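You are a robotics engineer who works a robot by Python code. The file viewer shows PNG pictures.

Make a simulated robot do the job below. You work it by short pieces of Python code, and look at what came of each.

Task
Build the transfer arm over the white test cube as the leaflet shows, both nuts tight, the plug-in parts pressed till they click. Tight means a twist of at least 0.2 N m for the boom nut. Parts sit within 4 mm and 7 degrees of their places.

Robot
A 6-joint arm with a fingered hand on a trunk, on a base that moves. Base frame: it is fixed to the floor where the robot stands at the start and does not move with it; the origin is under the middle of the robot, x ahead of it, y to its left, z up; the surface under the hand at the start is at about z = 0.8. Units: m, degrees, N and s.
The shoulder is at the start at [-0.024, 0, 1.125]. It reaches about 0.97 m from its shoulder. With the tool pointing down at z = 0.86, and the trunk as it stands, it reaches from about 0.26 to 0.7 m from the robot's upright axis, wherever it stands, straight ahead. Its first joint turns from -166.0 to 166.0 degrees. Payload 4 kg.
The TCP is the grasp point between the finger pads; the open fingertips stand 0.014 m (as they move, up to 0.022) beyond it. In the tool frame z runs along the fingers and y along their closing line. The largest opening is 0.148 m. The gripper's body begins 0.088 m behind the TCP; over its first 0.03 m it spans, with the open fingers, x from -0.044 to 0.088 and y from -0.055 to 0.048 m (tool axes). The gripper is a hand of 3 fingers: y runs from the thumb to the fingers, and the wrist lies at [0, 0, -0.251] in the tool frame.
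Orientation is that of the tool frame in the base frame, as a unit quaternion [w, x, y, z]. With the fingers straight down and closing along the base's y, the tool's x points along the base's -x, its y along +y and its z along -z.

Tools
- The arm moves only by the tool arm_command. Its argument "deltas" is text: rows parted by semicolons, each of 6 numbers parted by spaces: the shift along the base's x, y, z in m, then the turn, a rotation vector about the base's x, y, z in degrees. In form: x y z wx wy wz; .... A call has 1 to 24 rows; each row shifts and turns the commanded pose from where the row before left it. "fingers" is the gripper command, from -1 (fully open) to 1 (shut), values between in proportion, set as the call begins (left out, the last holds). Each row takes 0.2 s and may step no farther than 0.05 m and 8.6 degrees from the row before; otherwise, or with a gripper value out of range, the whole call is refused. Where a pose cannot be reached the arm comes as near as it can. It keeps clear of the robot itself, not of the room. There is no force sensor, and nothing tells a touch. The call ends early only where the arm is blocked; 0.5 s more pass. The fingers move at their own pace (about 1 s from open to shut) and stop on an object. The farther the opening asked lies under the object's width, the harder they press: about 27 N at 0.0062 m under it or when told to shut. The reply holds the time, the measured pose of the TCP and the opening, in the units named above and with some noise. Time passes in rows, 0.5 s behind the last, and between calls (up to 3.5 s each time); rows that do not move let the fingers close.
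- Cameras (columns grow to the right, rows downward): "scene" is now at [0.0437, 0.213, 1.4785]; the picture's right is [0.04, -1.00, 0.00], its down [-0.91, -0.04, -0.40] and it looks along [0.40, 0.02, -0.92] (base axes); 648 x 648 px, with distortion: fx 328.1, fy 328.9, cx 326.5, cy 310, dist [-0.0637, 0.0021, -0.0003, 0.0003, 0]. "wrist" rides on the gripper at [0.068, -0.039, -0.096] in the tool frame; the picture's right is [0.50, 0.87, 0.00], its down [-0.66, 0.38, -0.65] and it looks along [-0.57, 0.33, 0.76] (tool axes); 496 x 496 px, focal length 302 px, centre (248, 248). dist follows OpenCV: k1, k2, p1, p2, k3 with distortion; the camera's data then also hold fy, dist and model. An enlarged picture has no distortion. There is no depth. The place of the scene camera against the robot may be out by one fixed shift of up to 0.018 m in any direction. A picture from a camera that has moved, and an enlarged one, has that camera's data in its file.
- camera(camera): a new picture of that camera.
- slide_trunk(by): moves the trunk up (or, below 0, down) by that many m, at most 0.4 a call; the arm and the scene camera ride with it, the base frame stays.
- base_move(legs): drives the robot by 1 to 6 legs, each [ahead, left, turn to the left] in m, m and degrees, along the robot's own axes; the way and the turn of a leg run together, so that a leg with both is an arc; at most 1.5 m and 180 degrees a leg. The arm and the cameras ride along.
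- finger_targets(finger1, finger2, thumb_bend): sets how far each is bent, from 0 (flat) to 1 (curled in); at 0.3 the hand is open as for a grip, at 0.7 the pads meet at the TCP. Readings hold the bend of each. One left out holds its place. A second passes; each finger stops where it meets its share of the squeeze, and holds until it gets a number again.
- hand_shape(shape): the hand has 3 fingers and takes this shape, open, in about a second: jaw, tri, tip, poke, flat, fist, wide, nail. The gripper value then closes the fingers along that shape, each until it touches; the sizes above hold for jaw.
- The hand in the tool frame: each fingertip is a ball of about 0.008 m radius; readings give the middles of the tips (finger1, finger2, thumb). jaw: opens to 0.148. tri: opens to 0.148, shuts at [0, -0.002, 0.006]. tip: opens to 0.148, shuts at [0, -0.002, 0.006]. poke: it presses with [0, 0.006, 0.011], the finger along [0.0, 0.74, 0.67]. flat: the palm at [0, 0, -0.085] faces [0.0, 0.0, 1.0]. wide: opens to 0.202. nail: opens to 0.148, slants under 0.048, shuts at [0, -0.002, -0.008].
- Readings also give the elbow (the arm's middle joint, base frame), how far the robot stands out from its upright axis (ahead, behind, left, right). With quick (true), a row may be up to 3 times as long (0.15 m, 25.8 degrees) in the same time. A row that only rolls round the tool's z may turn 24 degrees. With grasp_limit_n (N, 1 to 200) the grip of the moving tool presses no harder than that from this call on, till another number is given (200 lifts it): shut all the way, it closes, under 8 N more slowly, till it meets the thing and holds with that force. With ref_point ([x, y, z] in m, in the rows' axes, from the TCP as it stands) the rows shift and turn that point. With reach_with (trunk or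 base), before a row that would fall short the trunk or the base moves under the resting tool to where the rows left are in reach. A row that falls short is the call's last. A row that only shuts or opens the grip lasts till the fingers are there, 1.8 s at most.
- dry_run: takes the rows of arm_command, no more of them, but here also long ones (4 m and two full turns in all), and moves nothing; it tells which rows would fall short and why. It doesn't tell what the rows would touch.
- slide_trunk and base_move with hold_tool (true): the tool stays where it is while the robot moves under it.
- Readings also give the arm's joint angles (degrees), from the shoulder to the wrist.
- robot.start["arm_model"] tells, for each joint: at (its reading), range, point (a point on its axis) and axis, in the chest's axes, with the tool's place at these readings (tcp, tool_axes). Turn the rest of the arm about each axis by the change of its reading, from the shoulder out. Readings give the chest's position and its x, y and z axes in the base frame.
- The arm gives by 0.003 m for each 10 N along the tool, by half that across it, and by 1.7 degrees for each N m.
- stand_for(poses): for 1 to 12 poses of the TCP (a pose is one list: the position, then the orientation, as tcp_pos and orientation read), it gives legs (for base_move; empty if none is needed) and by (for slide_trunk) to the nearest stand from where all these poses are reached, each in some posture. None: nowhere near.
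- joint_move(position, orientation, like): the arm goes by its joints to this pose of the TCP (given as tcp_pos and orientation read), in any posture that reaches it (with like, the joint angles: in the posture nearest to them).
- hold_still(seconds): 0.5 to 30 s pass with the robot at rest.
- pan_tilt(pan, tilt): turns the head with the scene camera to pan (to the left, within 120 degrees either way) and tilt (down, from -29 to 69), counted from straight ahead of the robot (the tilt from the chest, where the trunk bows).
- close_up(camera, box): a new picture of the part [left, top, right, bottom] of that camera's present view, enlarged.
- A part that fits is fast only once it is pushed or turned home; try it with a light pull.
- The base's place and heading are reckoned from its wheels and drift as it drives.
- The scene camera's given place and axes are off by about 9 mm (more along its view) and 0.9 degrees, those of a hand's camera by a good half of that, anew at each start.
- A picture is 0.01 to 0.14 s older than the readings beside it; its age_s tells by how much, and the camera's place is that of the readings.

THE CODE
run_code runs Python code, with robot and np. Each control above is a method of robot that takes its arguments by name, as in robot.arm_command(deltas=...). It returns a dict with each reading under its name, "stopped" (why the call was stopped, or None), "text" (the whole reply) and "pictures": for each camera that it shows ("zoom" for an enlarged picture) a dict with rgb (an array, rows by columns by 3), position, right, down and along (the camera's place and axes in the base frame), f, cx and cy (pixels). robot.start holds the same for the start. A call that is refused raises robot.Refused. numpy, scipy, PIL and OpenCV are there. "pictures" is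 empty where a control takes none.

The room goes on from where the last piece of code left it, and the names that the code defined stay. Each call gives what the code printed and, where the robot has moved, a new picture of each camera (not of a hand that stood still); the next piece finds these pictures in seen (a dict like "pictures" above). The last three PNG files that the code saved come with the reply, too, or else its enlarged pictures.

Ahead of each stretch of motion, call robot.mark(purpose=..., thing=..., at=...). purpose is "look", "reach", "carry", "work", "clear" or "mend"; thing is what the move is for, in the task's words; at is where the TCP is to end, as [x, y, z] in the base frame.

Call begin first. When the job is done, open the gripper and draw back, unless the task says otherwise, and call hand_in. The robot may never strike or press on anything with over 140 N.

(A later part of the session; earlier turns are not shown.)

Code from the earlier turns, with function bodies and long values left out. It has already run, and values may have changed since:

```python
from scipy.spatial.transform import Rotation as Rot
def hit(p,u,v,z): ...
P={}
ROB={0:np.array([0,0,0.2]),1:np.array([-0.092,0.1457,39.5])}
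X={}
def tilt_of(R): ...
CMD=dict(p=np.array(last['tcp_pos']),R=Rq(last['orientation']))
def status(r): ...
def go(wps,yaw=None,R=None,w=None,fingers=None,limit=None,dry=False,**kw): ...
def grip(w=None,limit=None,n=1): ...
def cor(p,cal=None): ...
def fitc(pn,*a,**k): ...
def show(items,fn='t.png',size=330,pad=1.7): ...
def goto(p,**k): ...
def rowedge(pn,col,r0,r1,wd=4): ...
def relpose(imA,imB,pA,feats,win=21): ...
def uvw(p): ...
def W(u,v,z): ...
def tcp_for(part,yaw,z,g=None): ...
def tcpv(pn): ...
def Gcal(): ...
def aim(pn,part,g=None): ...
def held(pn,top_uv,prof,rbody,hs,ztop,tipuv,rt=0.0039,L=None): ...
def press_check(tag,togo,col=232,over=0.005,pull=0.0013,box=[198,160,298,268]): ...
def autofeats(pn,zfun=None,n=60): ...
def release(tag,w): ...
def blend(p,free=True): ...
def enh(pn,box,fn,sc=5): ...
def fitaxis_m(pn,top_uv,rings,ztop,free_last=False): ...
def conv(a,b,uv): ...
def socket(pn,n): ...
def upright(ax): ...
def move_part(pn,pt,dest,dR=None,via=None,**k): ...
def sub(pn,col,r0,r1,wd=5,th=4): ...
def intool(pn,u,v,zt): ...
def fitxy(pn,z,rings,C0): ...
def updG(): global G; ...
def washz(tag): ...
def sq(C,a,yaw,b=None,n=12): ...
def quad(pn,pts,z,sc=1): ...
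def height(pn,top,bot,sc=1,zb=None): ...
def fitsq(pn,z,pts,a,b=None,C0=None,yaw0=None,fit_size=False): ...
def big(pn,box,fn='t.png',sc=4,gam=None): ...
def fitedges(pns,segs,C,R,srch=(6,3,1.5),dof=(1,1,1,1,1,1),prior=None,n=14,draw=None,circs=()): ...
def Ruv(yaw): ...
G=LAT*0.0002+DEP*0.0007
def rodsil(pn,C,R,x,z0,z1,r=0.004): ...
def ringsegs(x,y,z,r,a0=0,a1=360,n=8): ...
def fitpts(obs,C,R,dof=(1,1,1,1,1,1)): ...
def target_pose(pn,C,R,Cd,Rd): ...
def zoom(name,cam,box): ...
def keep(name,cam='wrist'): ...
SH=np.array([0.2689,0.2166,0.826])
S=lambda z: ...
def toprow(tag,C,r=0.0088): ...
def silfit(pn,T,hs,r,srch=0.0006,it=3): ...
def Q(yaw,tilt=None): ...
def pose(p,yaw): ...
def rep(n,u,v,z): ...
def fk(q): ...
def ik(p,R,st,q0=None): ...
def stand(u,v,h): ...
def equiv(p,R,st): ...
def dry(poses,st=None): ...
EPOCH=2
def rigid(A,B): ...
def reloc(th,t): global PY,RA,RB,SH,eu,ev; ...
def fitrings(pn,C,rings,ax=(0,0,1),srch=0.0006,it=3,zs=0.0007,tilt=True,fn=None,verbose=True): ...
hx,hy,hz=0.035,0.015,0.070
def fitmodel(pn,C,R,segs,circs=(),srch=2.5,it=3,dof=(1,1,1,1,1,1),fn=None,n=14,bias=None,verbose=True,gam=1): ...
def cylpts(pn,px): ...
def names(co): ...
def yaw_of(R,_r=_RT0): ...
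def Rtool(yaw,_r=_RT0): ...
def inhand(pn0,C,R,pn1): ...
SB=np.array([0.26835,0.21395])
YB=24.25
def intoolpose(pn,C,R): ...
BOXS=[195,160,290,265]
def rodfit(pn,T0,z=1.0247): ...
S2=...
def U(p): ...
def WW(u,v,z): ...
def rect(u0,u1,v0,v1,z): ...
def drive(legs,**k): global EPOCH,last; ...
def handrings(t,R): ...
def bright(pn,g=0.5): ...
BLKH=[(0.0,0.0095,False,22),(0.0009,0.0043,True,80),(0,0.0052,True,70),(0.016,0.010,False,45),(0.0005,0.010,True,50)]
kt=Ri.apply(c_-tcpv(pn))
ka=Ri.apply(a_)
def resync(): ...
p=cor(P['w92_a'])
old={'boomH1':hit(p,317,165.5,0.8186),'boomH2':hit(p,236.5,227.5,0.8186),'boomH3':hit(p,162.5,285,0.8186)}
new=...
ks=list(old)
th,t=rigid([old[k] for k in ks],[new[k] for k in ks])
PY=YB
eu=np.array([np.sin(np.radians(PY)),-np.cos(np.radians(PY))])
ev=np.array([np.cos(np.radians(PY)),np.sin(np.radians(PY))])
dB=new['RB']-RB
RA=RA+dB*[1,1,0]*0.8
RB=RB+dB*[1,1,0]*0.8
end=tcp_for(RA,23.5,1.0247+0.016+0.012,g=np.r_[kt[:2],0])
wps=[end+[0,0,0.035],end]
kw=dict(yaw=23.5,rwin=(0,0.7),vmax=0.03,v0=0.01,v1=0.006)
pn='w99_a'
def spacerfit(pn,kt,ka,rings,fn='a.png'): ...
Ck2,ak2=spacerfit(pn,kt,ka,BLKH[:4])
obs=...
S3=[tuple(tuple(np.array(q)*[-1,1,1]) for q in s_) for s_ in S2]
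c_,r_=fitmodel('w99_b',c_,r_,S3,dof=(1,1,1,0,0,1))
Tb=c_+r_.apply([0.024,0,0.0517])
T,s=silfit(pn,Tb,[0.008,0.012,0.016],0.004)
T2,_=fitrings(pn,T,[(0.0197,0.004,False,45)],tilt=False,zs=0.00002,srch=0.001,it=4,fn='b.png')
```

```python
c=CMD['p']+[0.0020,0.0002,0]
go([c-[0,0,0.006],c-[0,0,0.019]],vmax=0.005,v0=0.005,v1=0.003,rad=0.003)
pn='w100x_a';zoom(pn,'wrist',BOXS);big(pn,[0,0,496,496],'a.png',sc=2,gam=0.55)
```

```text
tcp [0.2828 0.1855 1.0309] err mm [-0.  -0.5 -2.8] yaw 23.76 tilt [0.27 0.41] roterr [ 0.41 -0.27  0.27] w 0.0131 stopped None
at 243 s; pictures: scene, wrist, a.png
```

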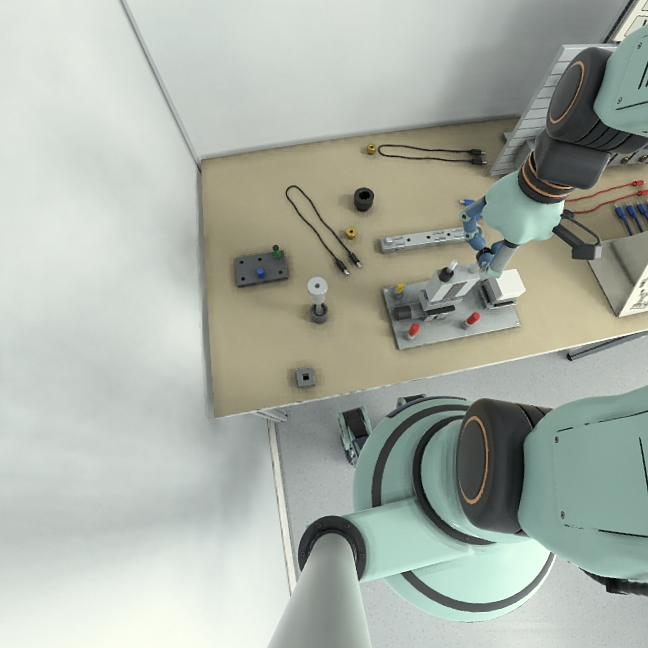

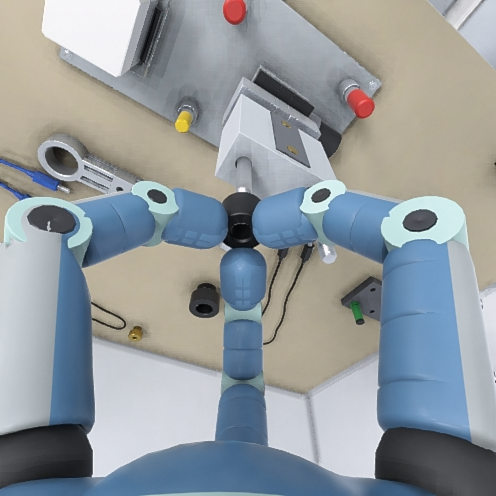

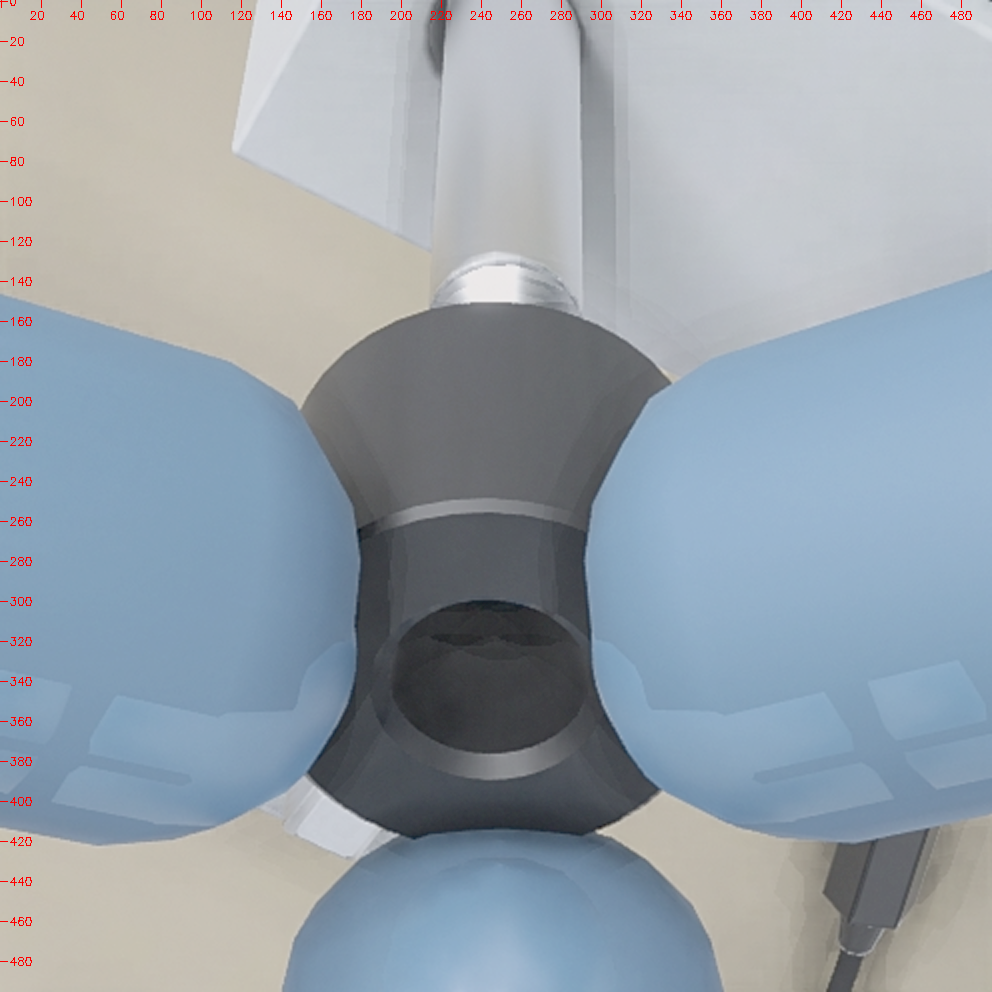

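```python
c=CMD['p'].copy()
go([c-[0,0,0.0432]],v0=0.005,acc=0.005,vmax=0.014,v1=0.004)
robot.mark(purpose='clear',thing='black spacer',at=[c[0],c[1],1.07])
grip(0.034)
zoom('w101x_a','wrist',[170,130,360,330]);big('w101x_a',[0,0,496,496],'a.png',sc=2,gam=0.7)
# boom's shape from the last good view
p=cor(P['w98_a']);Cbm=(X['boomH1']+X['boomH2'])/2;ybm=np.degrees(np.arctan2(*(X['boomH3']-X['boomH1'])[[1,0]]))+90;print(Cbm,ybm,U(Cbm))
def bl(q,z=0.8186,p=p): return np.round(Ruv(ybm).inv().apply(hit(p,*q,z)-Cbm)*1e3,1)
for n,q in[('end near',(456,300)),('end far',(435,334)),('seam',(384,258)),('seam',(366,296)),('seam',(273,196)),('seam',(257,239)),('seam',(228,169)),('seam',(212,215)),('seam',(188,146)),('seam',(174,194)),('H3',(200,182.5))]:print(n,bl(q))
print('peg top',bl((425,315),0.8305))
fr=fitc('w98_a',hit(p,73,110,0.8186),0.022,srch=0.002,arc=(0,360));print('ring outer',Ruv(ybm).inv().apply(fr['C']-Cbm),fr['r'])
fr2=fitc('w98_a',fr['C'],0.0155,srch=0.001);print('ring inner',fr2['r']);fh=fitc('w98_a',X['boomH2'],0.0045,srch=0.001);fh3=fitc('w98_a',X['boomH3'],0.004,srch=0.001);print(fh['r'],fh3['r'])
show([fr,fr2,fh,fh3],'b.png')
```

```text
tcp [0.2813 0.1867 0.9895] err mm [-1.5  0.7 -1. ] yaw 23.76 tilt [0.27 0.41] roterr [ 0.41 -0.27  0.27] w 0.0128 stopped None
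tcp [0.2822 0.1867 0.9899] err mm [-0.6  0.7 -0.6] yaw 23.76 tilt [0.27 0.41] roterr [ 0.41 -0.27  0.27] w 0.0338 stopped None
tips [[0.0209, 0.012, -0.0084], [-0.0222, 0.012, -0.0081], [0.0008, -0.0252, -0.0079]] bend [0.66, 0.65, 0.54]
[0.439  0.2524 0.8186] 21.119526928771634 [0.025 0.172 0.819]
end near [-88.1 -14.2   0. ]
end far [-88.3  14.6   0. ]
seam [-35.3 -14.9   0. ]
seam [-36.3  13.8   0. ]
seam [ 35.5 -14.4   0. ]
seam [35.4 14.4  0. ]
seam [ 61.6 -15.1   0. ]
seam [62.2 14.4  0. ]
seam [ 83.4 -15.3   0. ]
seam [83.7 14.   0. ]
H3 [72.9  0.1  0. ]
peg top [-72.8   0.1  11.9]
ring outer [ 0.1379 -0.0003  0.    ] 0.02392308125012691
ring inner 0.016732117336897393
0.004425883799897068 0.004159695694029596
at 246 s; pictures: scene, wrist, a.png, b.png
```

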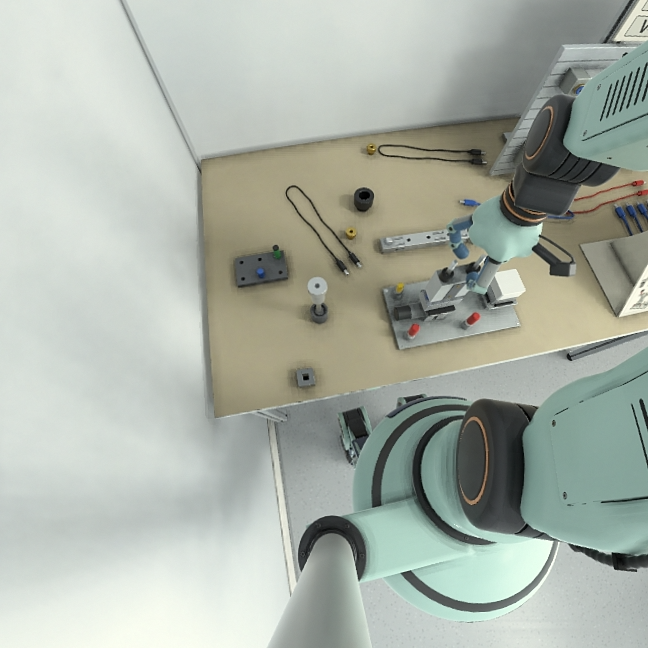

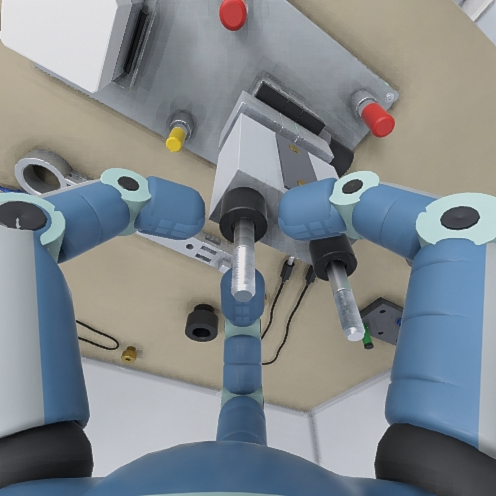

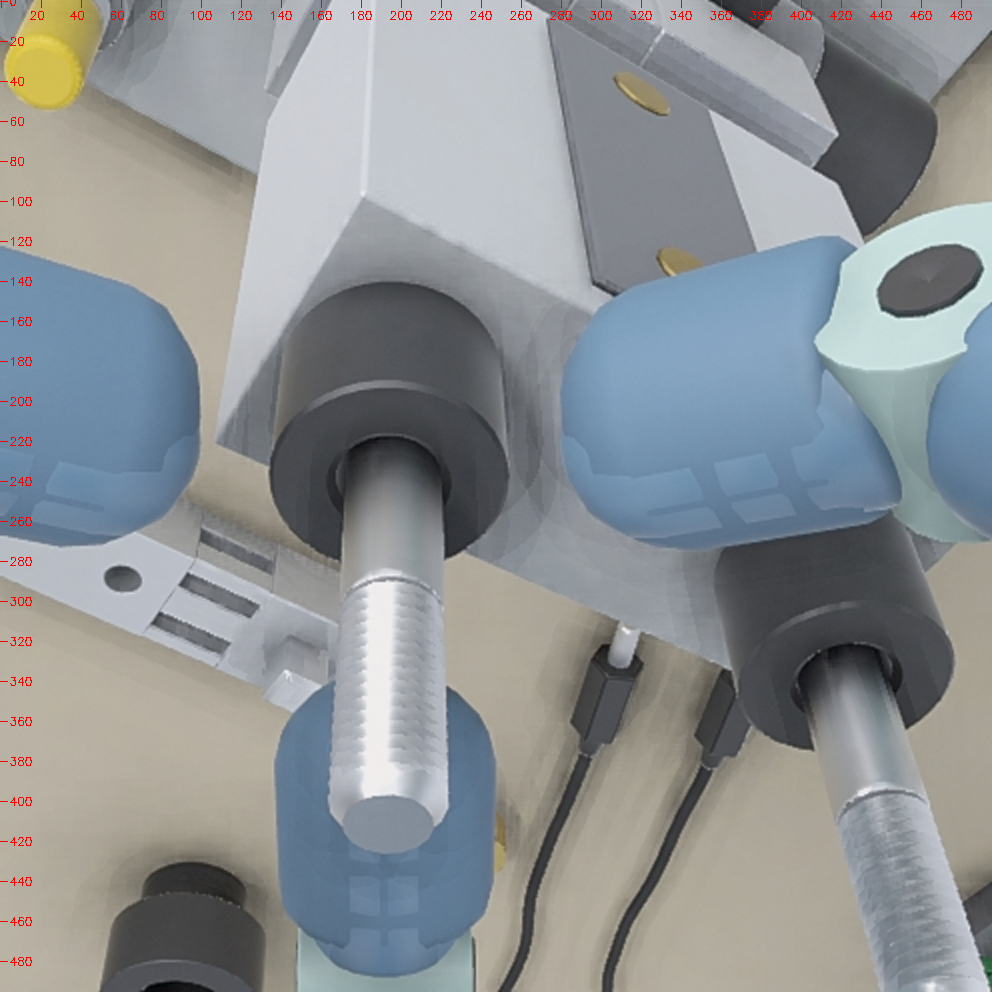

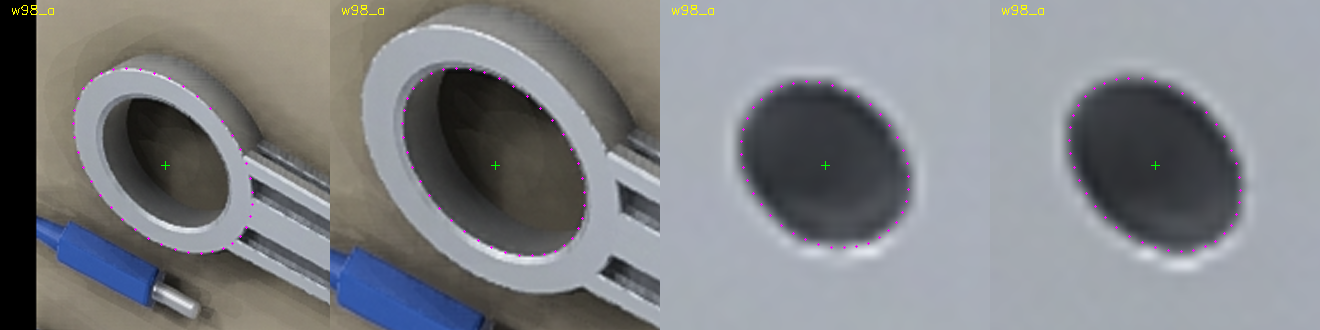

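```python
psi=ybm-90;U0=0.014
GB=np.array([0,-0.0085,0]);gp=Cbm+Ruv(ybm).apply([U0,0,0])
e=tcp_for(gp,psi,0.862,g=GB+G);c=CMD['p'].copy()
robot.mark(purpose='reach',thing='boom',at=[e[0],e[1],0.821])
wps=[[c[0],c[1],1.08],np.r_[e[:2]-0.02*ev,1.06],e];kw=dict(yaw=psi,rwin=(0.2,0.85),rad=[0.03,0.07])
go(wps,dry=True,**kw);go(wps,**kw)
last=robot.hand_shape(shape='jaw')
pn='w102x_a';zoom(pn,'wrist',[130,20,400,290]);big(pn,[0,0,496,496],'a.png',sc=2)
```

```text
24 every row is in reach
tcp [0.449  0.2439 0.8586] err mm [-2.4  1.3 -3.4] yaw -68.81 tilt [ 0.47 -0.32] roterr [-0.32 -0.47  0.07] w 0.0338 stopped None
at 252 s; pictures: scene, wrist, a.png
```

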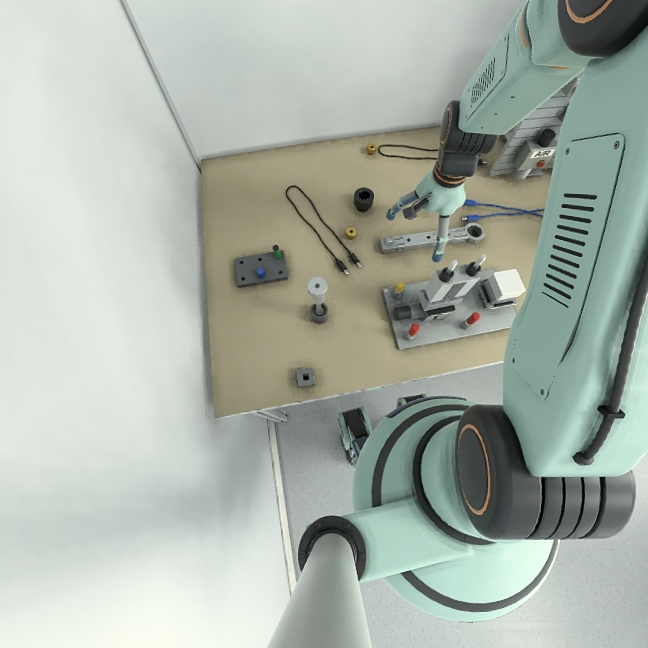

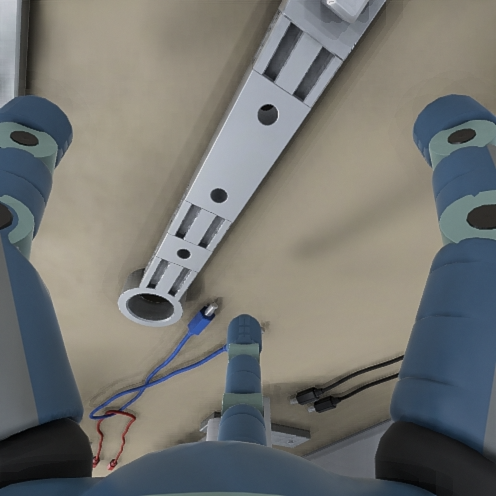

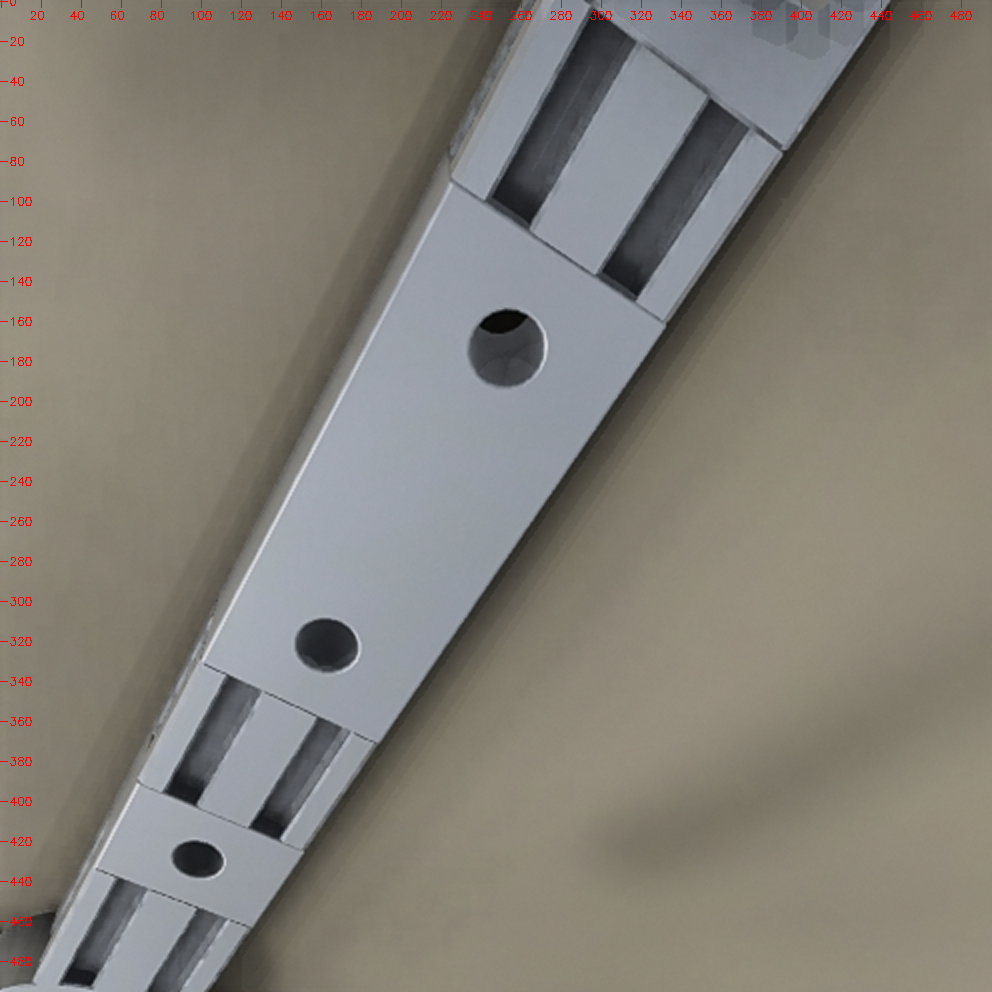

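```python
CMD['R']=Rot.from_rotvec(np.radians([-0.30,-0.44,0.1]))*CMD['R']
p=cor(P[pn])
fs=[fitc(pn,hit(p,*q,0.8186),r,srch=0.0008) for q,r in[((253,173.5),0.0045),((163,322.5),0.0045),((98.5,429),0.0042)]]
print([(f['C'],round(f['r'],5)) for f in fs],np.linalg.norm(fs[0]['C']-fs[1]['C']),np.linalg.norm(fs[0]['C']-fs[2]['C']))
wy=0.015
BMS=[((-0.034,wy,0),(0.034,wy,0)),((0.037,wy,0),(0.11,wy,0)),((-0.06,wy,0),(-0.037,wy,0))]
BMC=[((-0.024,0,0),0.0045,(0,360)),((0.024,0,0),0.0045,(0,360)),((0.073,0,0),0.0042,(0,360))]
Cb0=(fs[0]['C']+fs[1]['C'])/2
Cb0,Rb0=fitmodel(pn,Cb0,Ruv(ybm),BMS,BMC,dof=(1,1,1,0,0,1),fn='a.png')
gp=Cb0+Rb0.apply([U0,0,0]);print(aim(pn,gp,GB+G)*1e3,tcpv(pn),CMD['p'])
```

```text
[(array([0.4305, 0.2733, 0.8186]), np.float64(0.00454)), (array([0.4477, 0.2281, 0.8186]), np.float64(0.00453)), (array([0.4655, 0.1818, 0.8186]), np.float64(0.00431))] 0.048404712745238915 0.09793229390549714
w102x_a C [0.4386 0.251  0.8198] uv [ 25.93 170.63] yaw 21.00 tilt [0. 0.] res [-0.1, -0.3, -0.3, -0.0, -0.0, -0.1]
[  0.4832  -1.8404 -41.03  ] [0.4504 0.2432 0.8609] [0.4514 0.2426 0.862 ]
at 252 s; pictures: a.png
```

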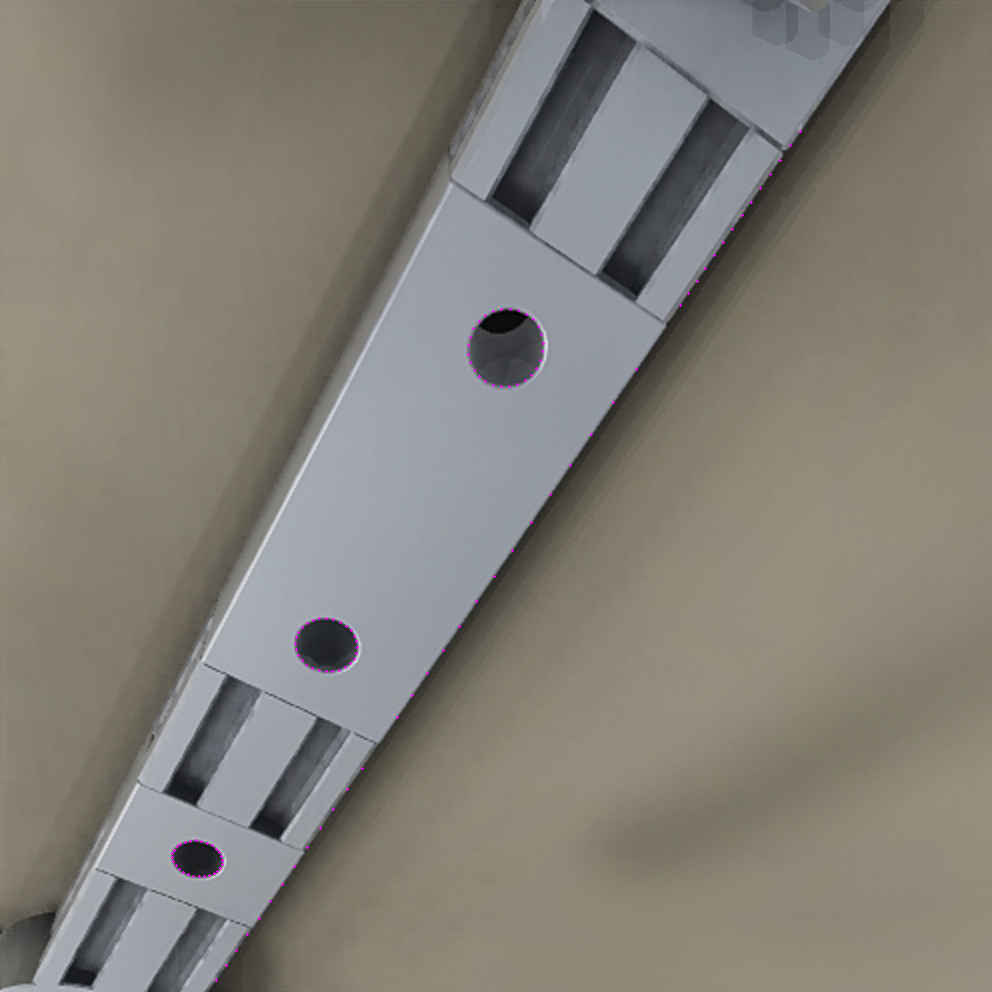

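```python
ybm=21.0;d=aim(pn,gp,GB+G);c=CMD['p']+[d[0],d[1],0]
go([c+[0,0,-0.012],c+[0,0,d[2]+0.0022]],yaw=ybm-90,rwin=(0,0.4),vmax=0.012,v0=0.006,v1=0.004,rad=0.005,w=0.062,limit=14)
BOXB=[130,60,380,310]
zoom('w103x_a','wrist',BOXB);Cb1,Rb1=fitmodel('w103x_a',Cb0,Rb0,BMS,BMC,dof=(1,1,1,0,0,1),fn='b.png',srch=6,it=4);print(aim('w103x_a',Cb1+Rb1.apply([U0,0,0]),GB+G)*1e3,last['fingertips'],last['bend'])
```

```text
tcp [0.4521 0.2425 0.8205] err mm [ 0.3  1.7 -2.7] yaw -69.32 tilt [-0.25  0.04] roterr [ 0.04  0.25 -0.32] w 0.0738 stopped None
w103x_a C [0.439  0.2515 0.8193] uv [ 25.63 171.19] yaw 21.00 tilt [0. 0.] res [0.0, -0.5, -0.3, -0.2, -0.1, -0.1]
[-0.6574  0.343  -3.1121] [[0.0359, 0.0211, 0.0063], [-0.0366, 0.0215, 0.0056], [0.0002, -0.0481, 0.0058]] [0.52, 0.52, 0.48]
at 253 s; pictures: scene, wrist, b.png
```

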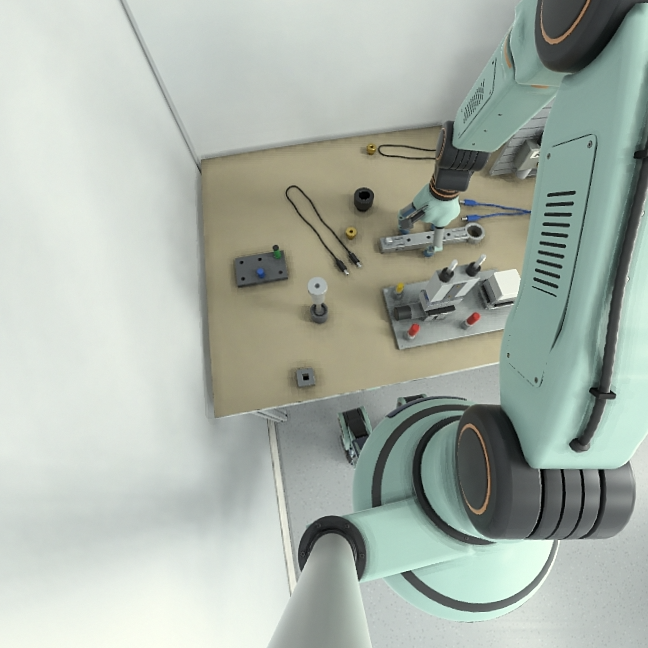

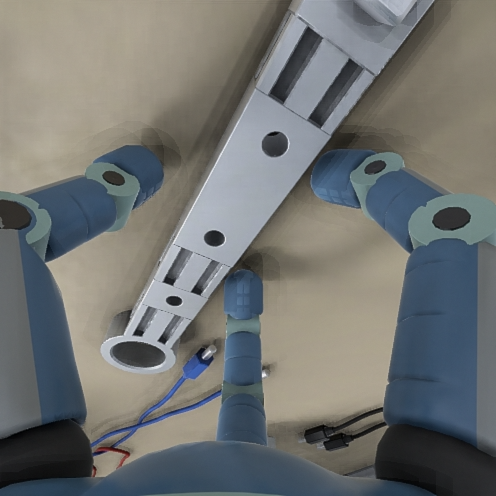

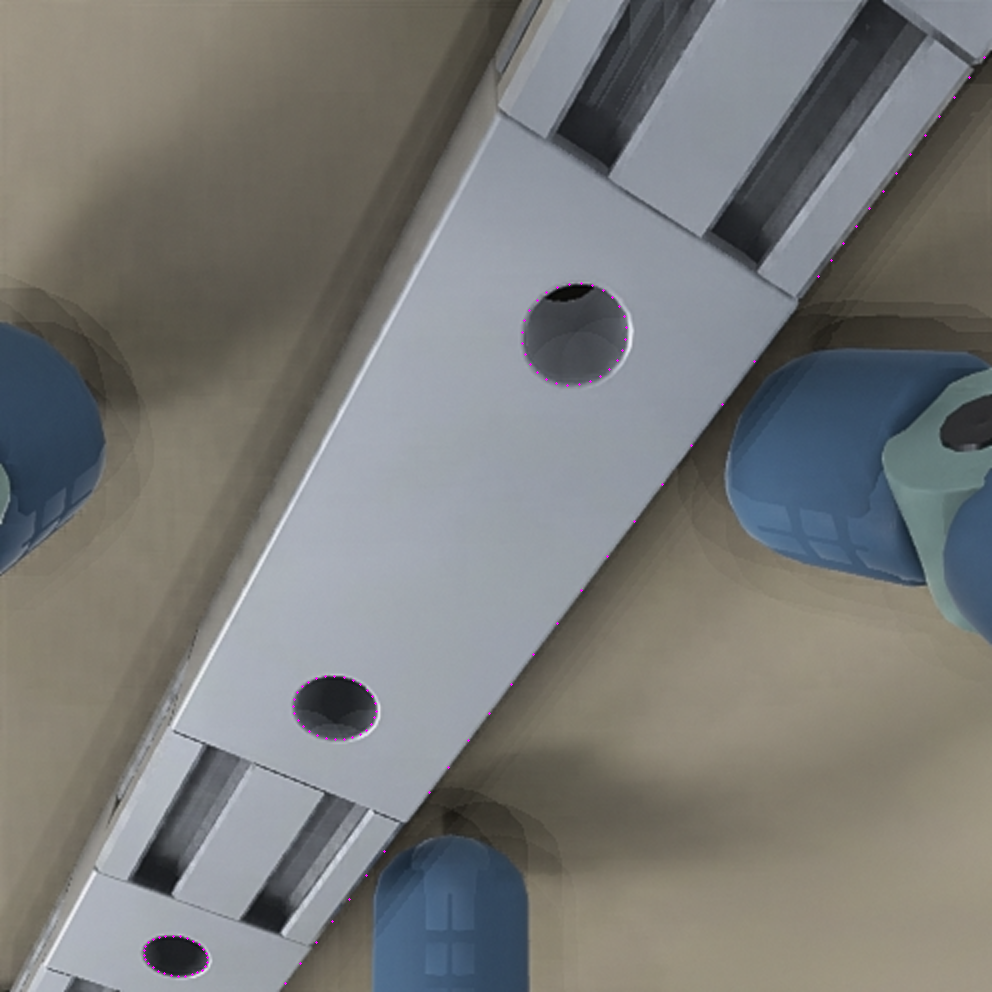

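```python
last=robot.finger_targets(finger1=0.615,finger2=0.615,thumb_bend=0.68);status(last);print(last['fingertips'],last['bend'])
zoom('w104x_a','wrist',BOXB);Cb2,Rb2=fitmodel('w104x_a',Cb1,Rb1,BMS[:1]+BMS[2:],BMC,fn='b.png',srch=8,it=4)
```

```text
tcp [0.4523 0.2409 0.8213] err mm [ 0.5  0.1 -1.9] yaw -69.32 tilt [-0.25  0.04] roterr [ 0.04  0.25 -0.32] w 0.0312 stopped None
[[0.0203, 0.0138, 0.0061], [-0.0218, 0.0137, 0.0072], [0.0005, -0.0272, 0.0101]] [0.61, 0.61, 0.64]
w104x_a C [0.4397 0.2515 0.8185] uv [ 25.96 171.78] yaw 20.88 tilt [1.32 0.61] res [0.3, -0.2, -0.0, -0.2, -0.2]
at 255 s; pictures: scene, wrist, b.png
```

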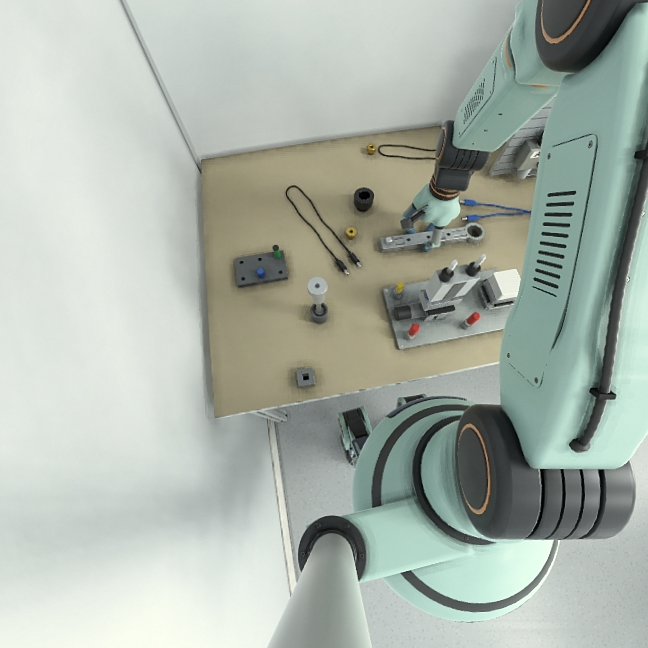

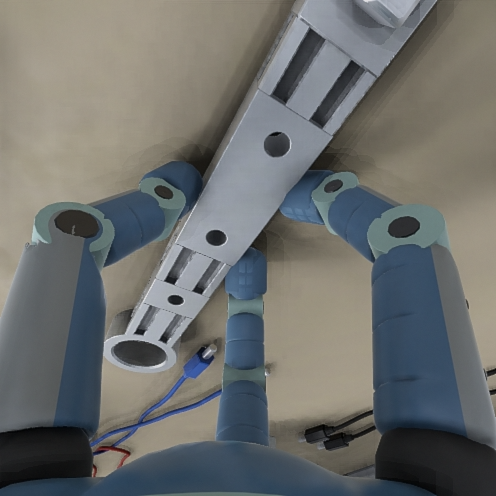

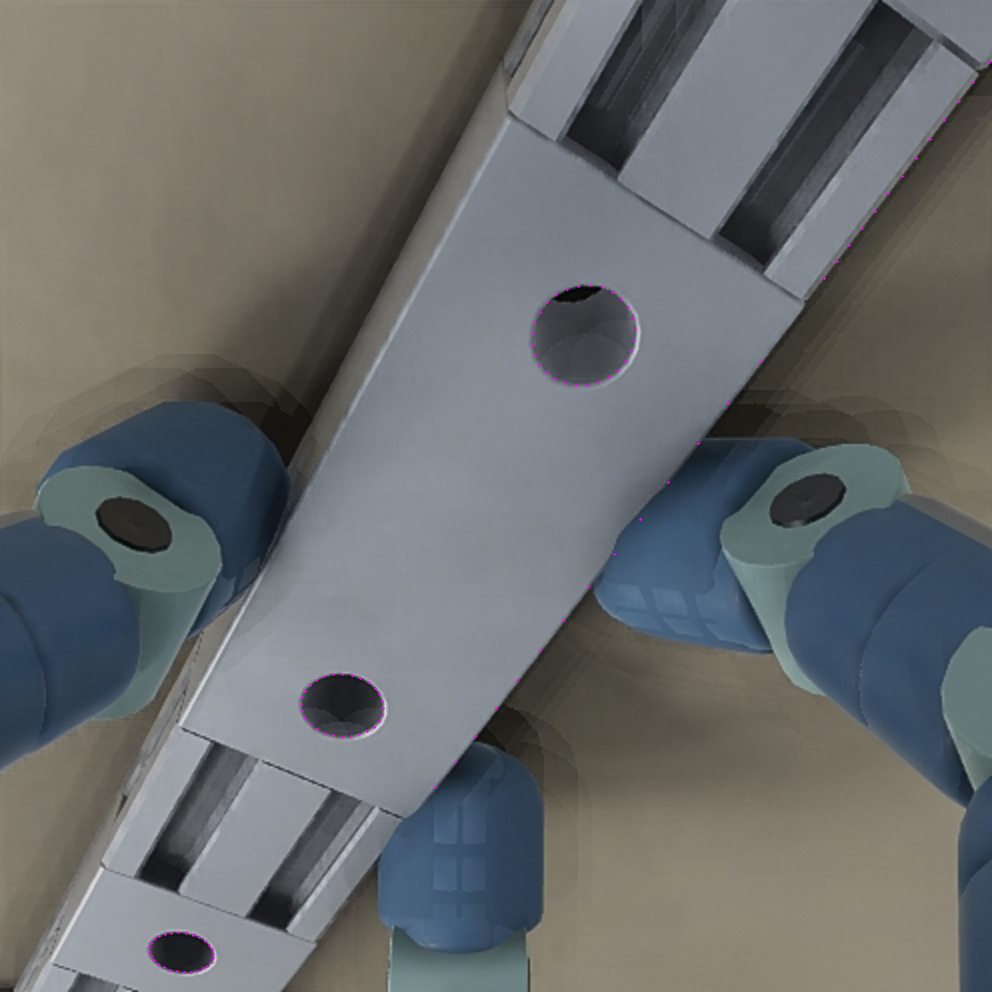

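```python
robot.mark(purpose='carry',thing='boom',at=[SH[0],SH[1],1.012])
go([CMD['p']+[0,0,0.015]],vmax=0.006,v0=0.004,v1=0.004);print(last['fingertips'],last['bend'])
zoom('w105x_a','wrist',BOXB)
BMS2=[((-0.034,wy,0),(-0.010,wy,0)),((0.004,wy,0),(0.024,wy,0)),((0.05,wy,0),(0.095,wy,0)),((-0.06,wy,0),(-0.037,wy,0))]
Cb2,Rb2=fitmodel('w104x_a',Cb2,Rb2,BMS2,BMC)
Cb3,Rb3=fitmodel('w105x_a',*inhand('w104x_a',Cb2,Rb2,'w105x_a'),BMS2,BMC,fn='b.png',srch=8,it=4)
print(intoolpose('w104x_a',Cb2,Rb2),intoolpose('w105x_a',Cb3,Rb3))
```

```text
tcp [0.4514 0.2413 0.8353] err mm [-0.4  0.5 -2.9] yaw -69.32 tilt [-0.12  0.22] roterr [ 0.22  0.12 -0.32] w 0.0309 stopped None
[[0.0206, 0.0119, 0.0058], [-0.0209, 0.0121, 0.0063], [-0.0003, -0.0295, 0.0111]] [0.62, 0.61, 0.64]
w104x_a C [0.4397 0.2515 0.8185] uv [ 25.99 171.8 ] yaw 20.88 tilt [0.98 0.51] res [0.1, 0.3, -0.0, -0.3, -0.0, -0.2, -0.2]
w105x_a C [0.4378 0.2505 0.8333] uv [ 26.07 169.69] yaw 20.73 tilt [-1.96 -2.15] res [-0.4, 0.2, -0.0, -0.1, -0.2, -0.3, -0.2]
(array([14.01, -7.59,  4.17]), array([ 0.95, -0.27, -0.14])) (array([13.85, -9.48,  4.  ]), array([-2.64,  1.22, -0.01]))
at 256 s; pictures: scene, wrist, b.png
```

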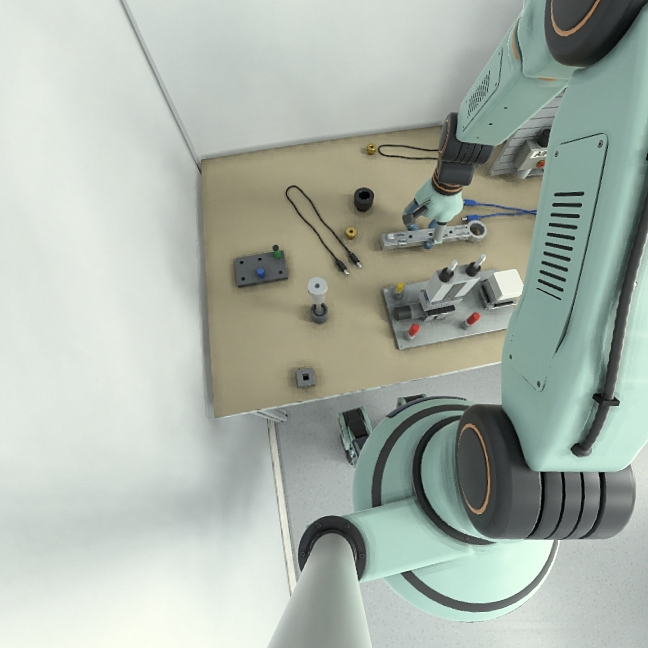

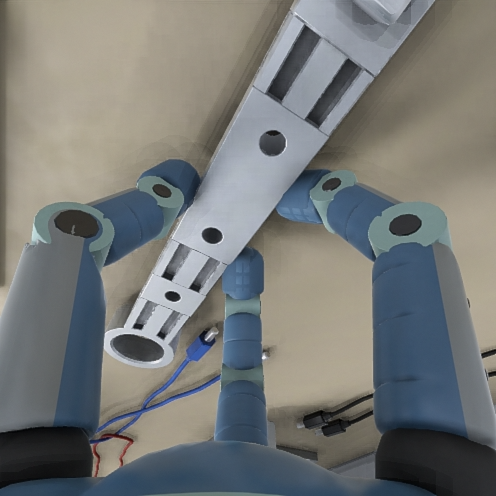

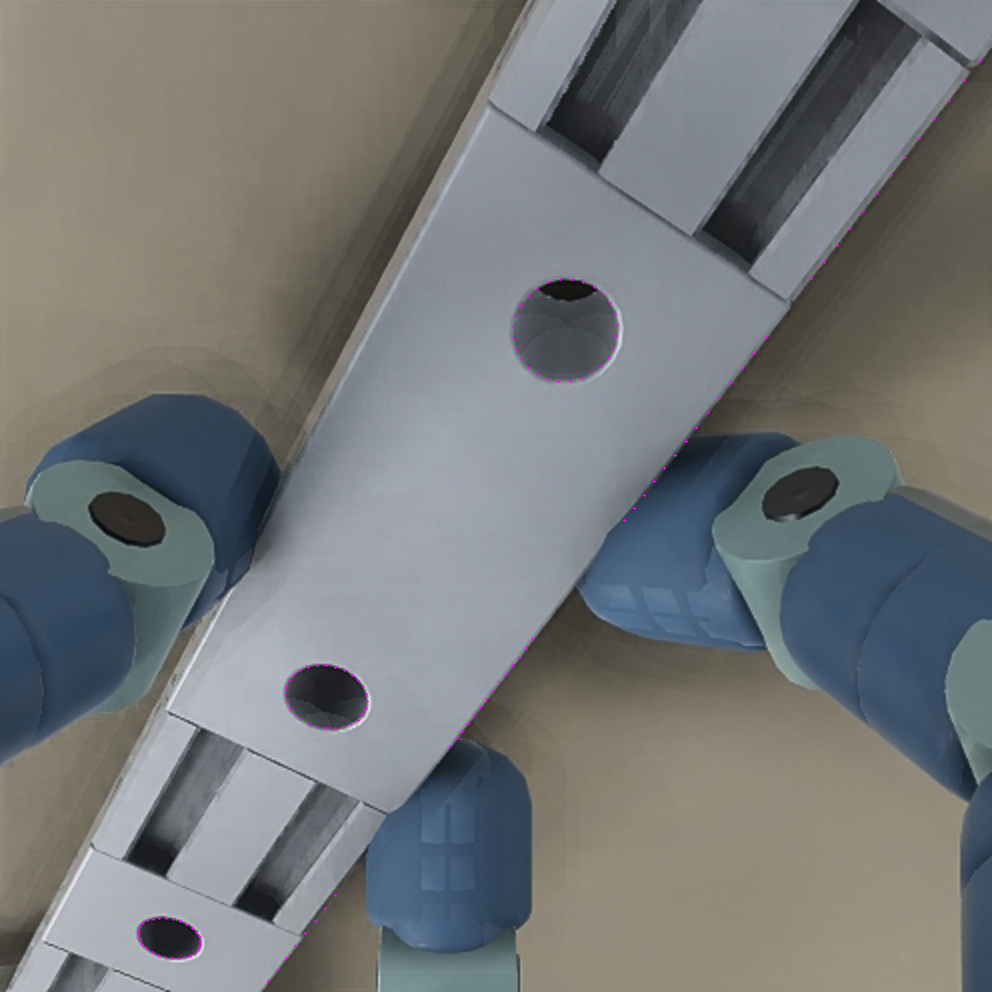

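```python
SB=np.array([0.2726,0.2071]);YB=23.65
pt,Rt_=target_pose('w105x_a',Cb3,Rb3,np.r_[SB,1.0247+0.020+0.014],Ruv(YB));print(pt,yaw_of(Rt_),tilt_of(Rt_))
c=CMD['p'].copy()
wps=[np.r_[c[:2]-0.02*ev,pt[2]+0.022],pt+[0,0,0.022],pt]
kw=dict(R=Rt_,rad=[0.08,0.025],rwin=(0.1,0.8),v0=0.008,acc=0.007,vmax=0.035,v1=0.005)
go(wps,dry=True,**kw);go(wps,**kw);print(last['fingertips'],last['bend'])
zoom('w106_a','wrist',BOXB)
Cb4,Rb4=fitmodel('w106_a',*inhand('w105x_a',Cb3,Rb3,'w106_a'),BMS2,BMC,fn='b.png',srch=6,it=4);print(intoolpose('w106_a',Cb4,Rb4))
zoom('s25_a','scene',[400,200,560,330]);big('s25_a',[0,0,648,648],'c.png',sc=1)
```

```text
[0.2872 0.1982 1.0635] -66.07679998592918 [-1.8506 -2.2445]
16 every row is in reach
tcp [0.2872 0.199  1.0606] err mm [-0.1  0.8 -2.9] yaw -66.21 tilt [-1.95 -2.15] roterr [ 0.09  0.09 -0.13] w 0.0306 stopped None
[[0.0206, 0.0119, 0.0058], [-0.0209, 0.0121, 0.0063], [-0.0003, -0.0295, 0.0111]] [0.62, 0.61, 0.64]
w106_a C [0.2728 0.2069 1.0589] uv [0.6  0.91] yaw 23.90 tilt [-0.12 -1.92] res [0.3, -1.2, 0.2, -0.1, -0.1, -0.1, -0.1]
(array([13.67, -9.7 ,  3.83]), array([-3.45,  2.81, -0.06]))
at 259 s; pictures: scene, wrist, b.png, c.png
```

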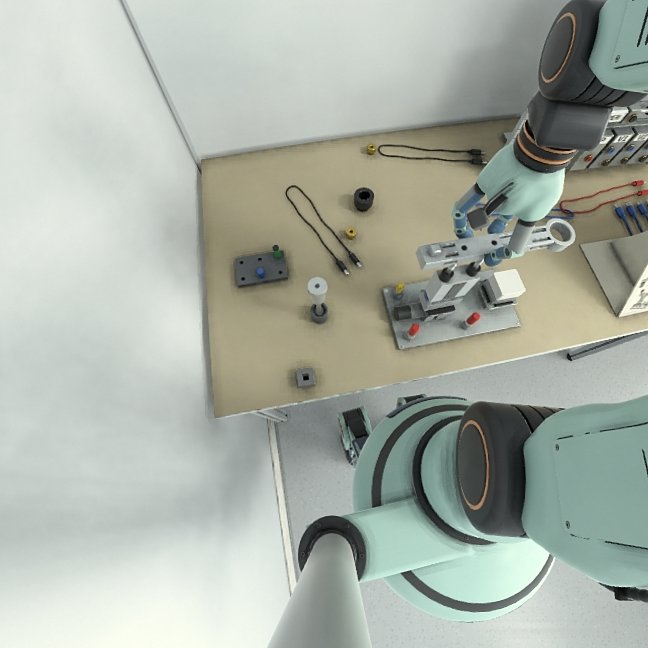

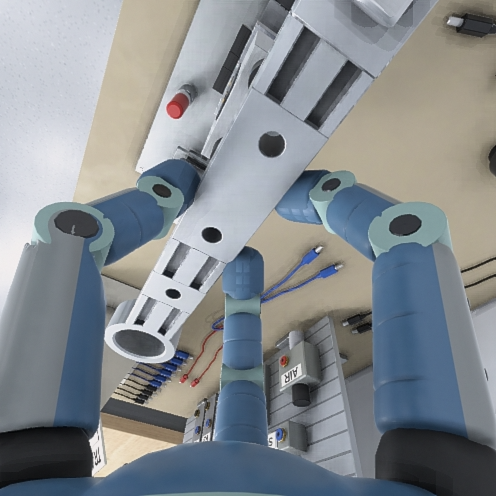

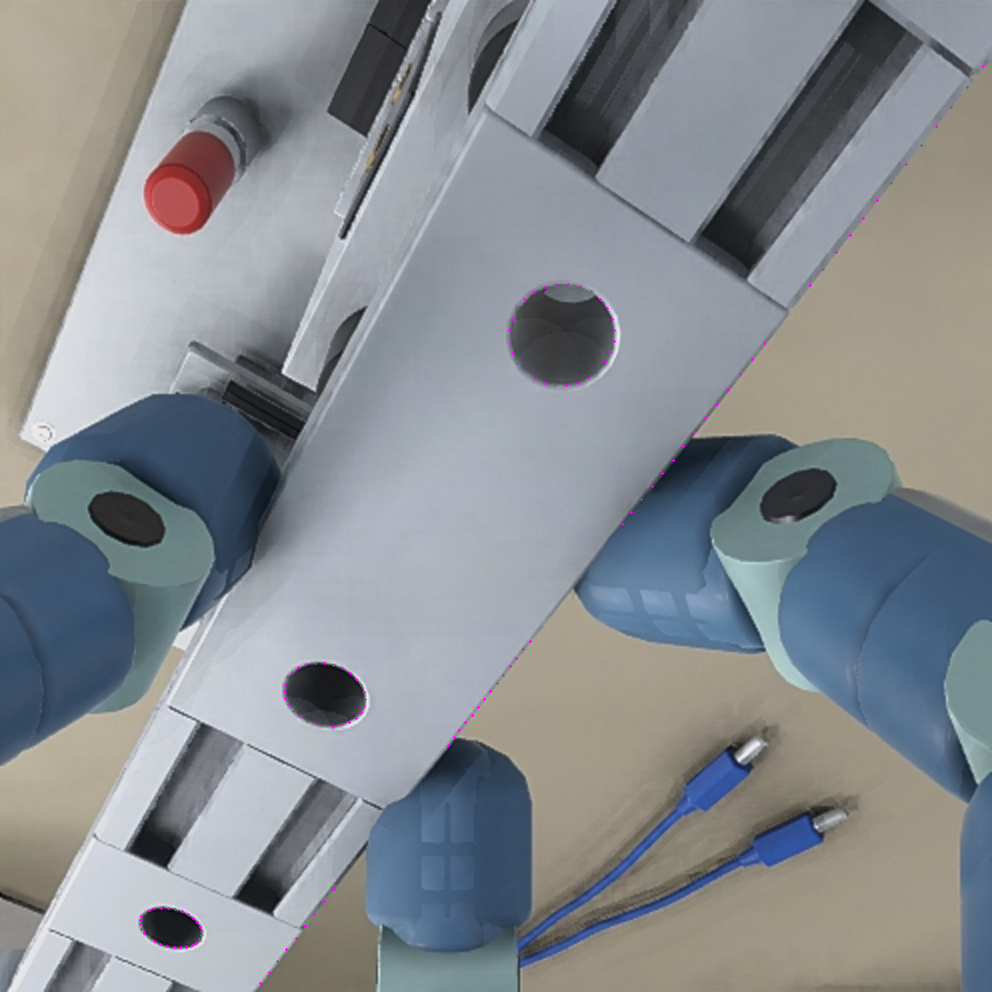

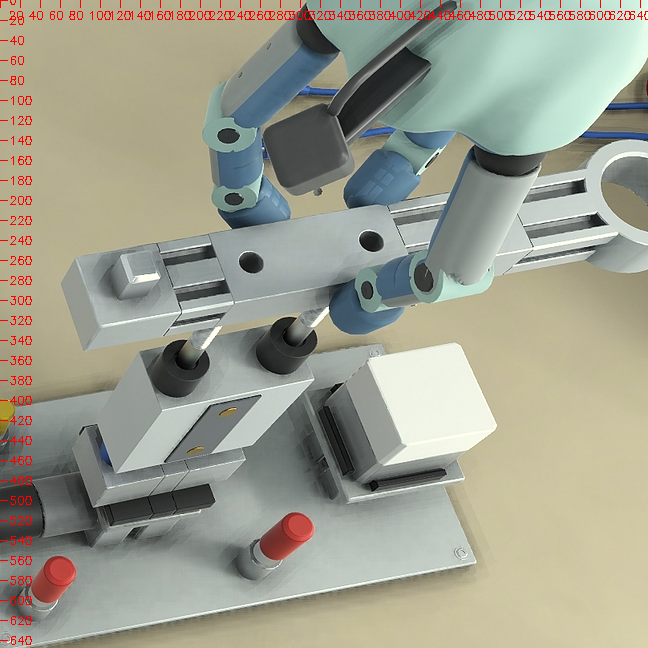

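```python
zoom('w106_b','wrist',[190,10,310,170]);big('w106_b',[0,0,496,496],'a.png',sc=2)
zoom('w106_c','wrist',[85,5,445,375])
BMC3=BMC+[((0.138,0,0),0.024,(-130,130)),((0.138,0,-0.020),0.024,(-150,-110))]
Cb5,Rb5=fitmodel('w106_c',Cb4,Rb4,BMS2+[((-0.08,wy,0),(-0.06,wy,0))],BMC3[:4],fn='b.png',srch=4,it=4);print(intoolpose('w106_c',Cb5,Rb5))
zoom('s25_b','scene',[425,240,505,310]);big('s25_b',[0,0,648,648],'c.png',sc=1)
```

```text
w106_c C [0.2727 0.2068 1.0587] uv [0.69 0.85] yaw 23.82 tilt [-1.6  -2.56] res [-0.6, -1.2, -0.1, -0.4, 0.3, -0.2, 0.0, 0.0, 0.0]
(array([13.59, -9.75,  4.05]), array([-5.06,  2.81,  0.01]))
at 259 s; pictures: a.png, b.png, c.png
```

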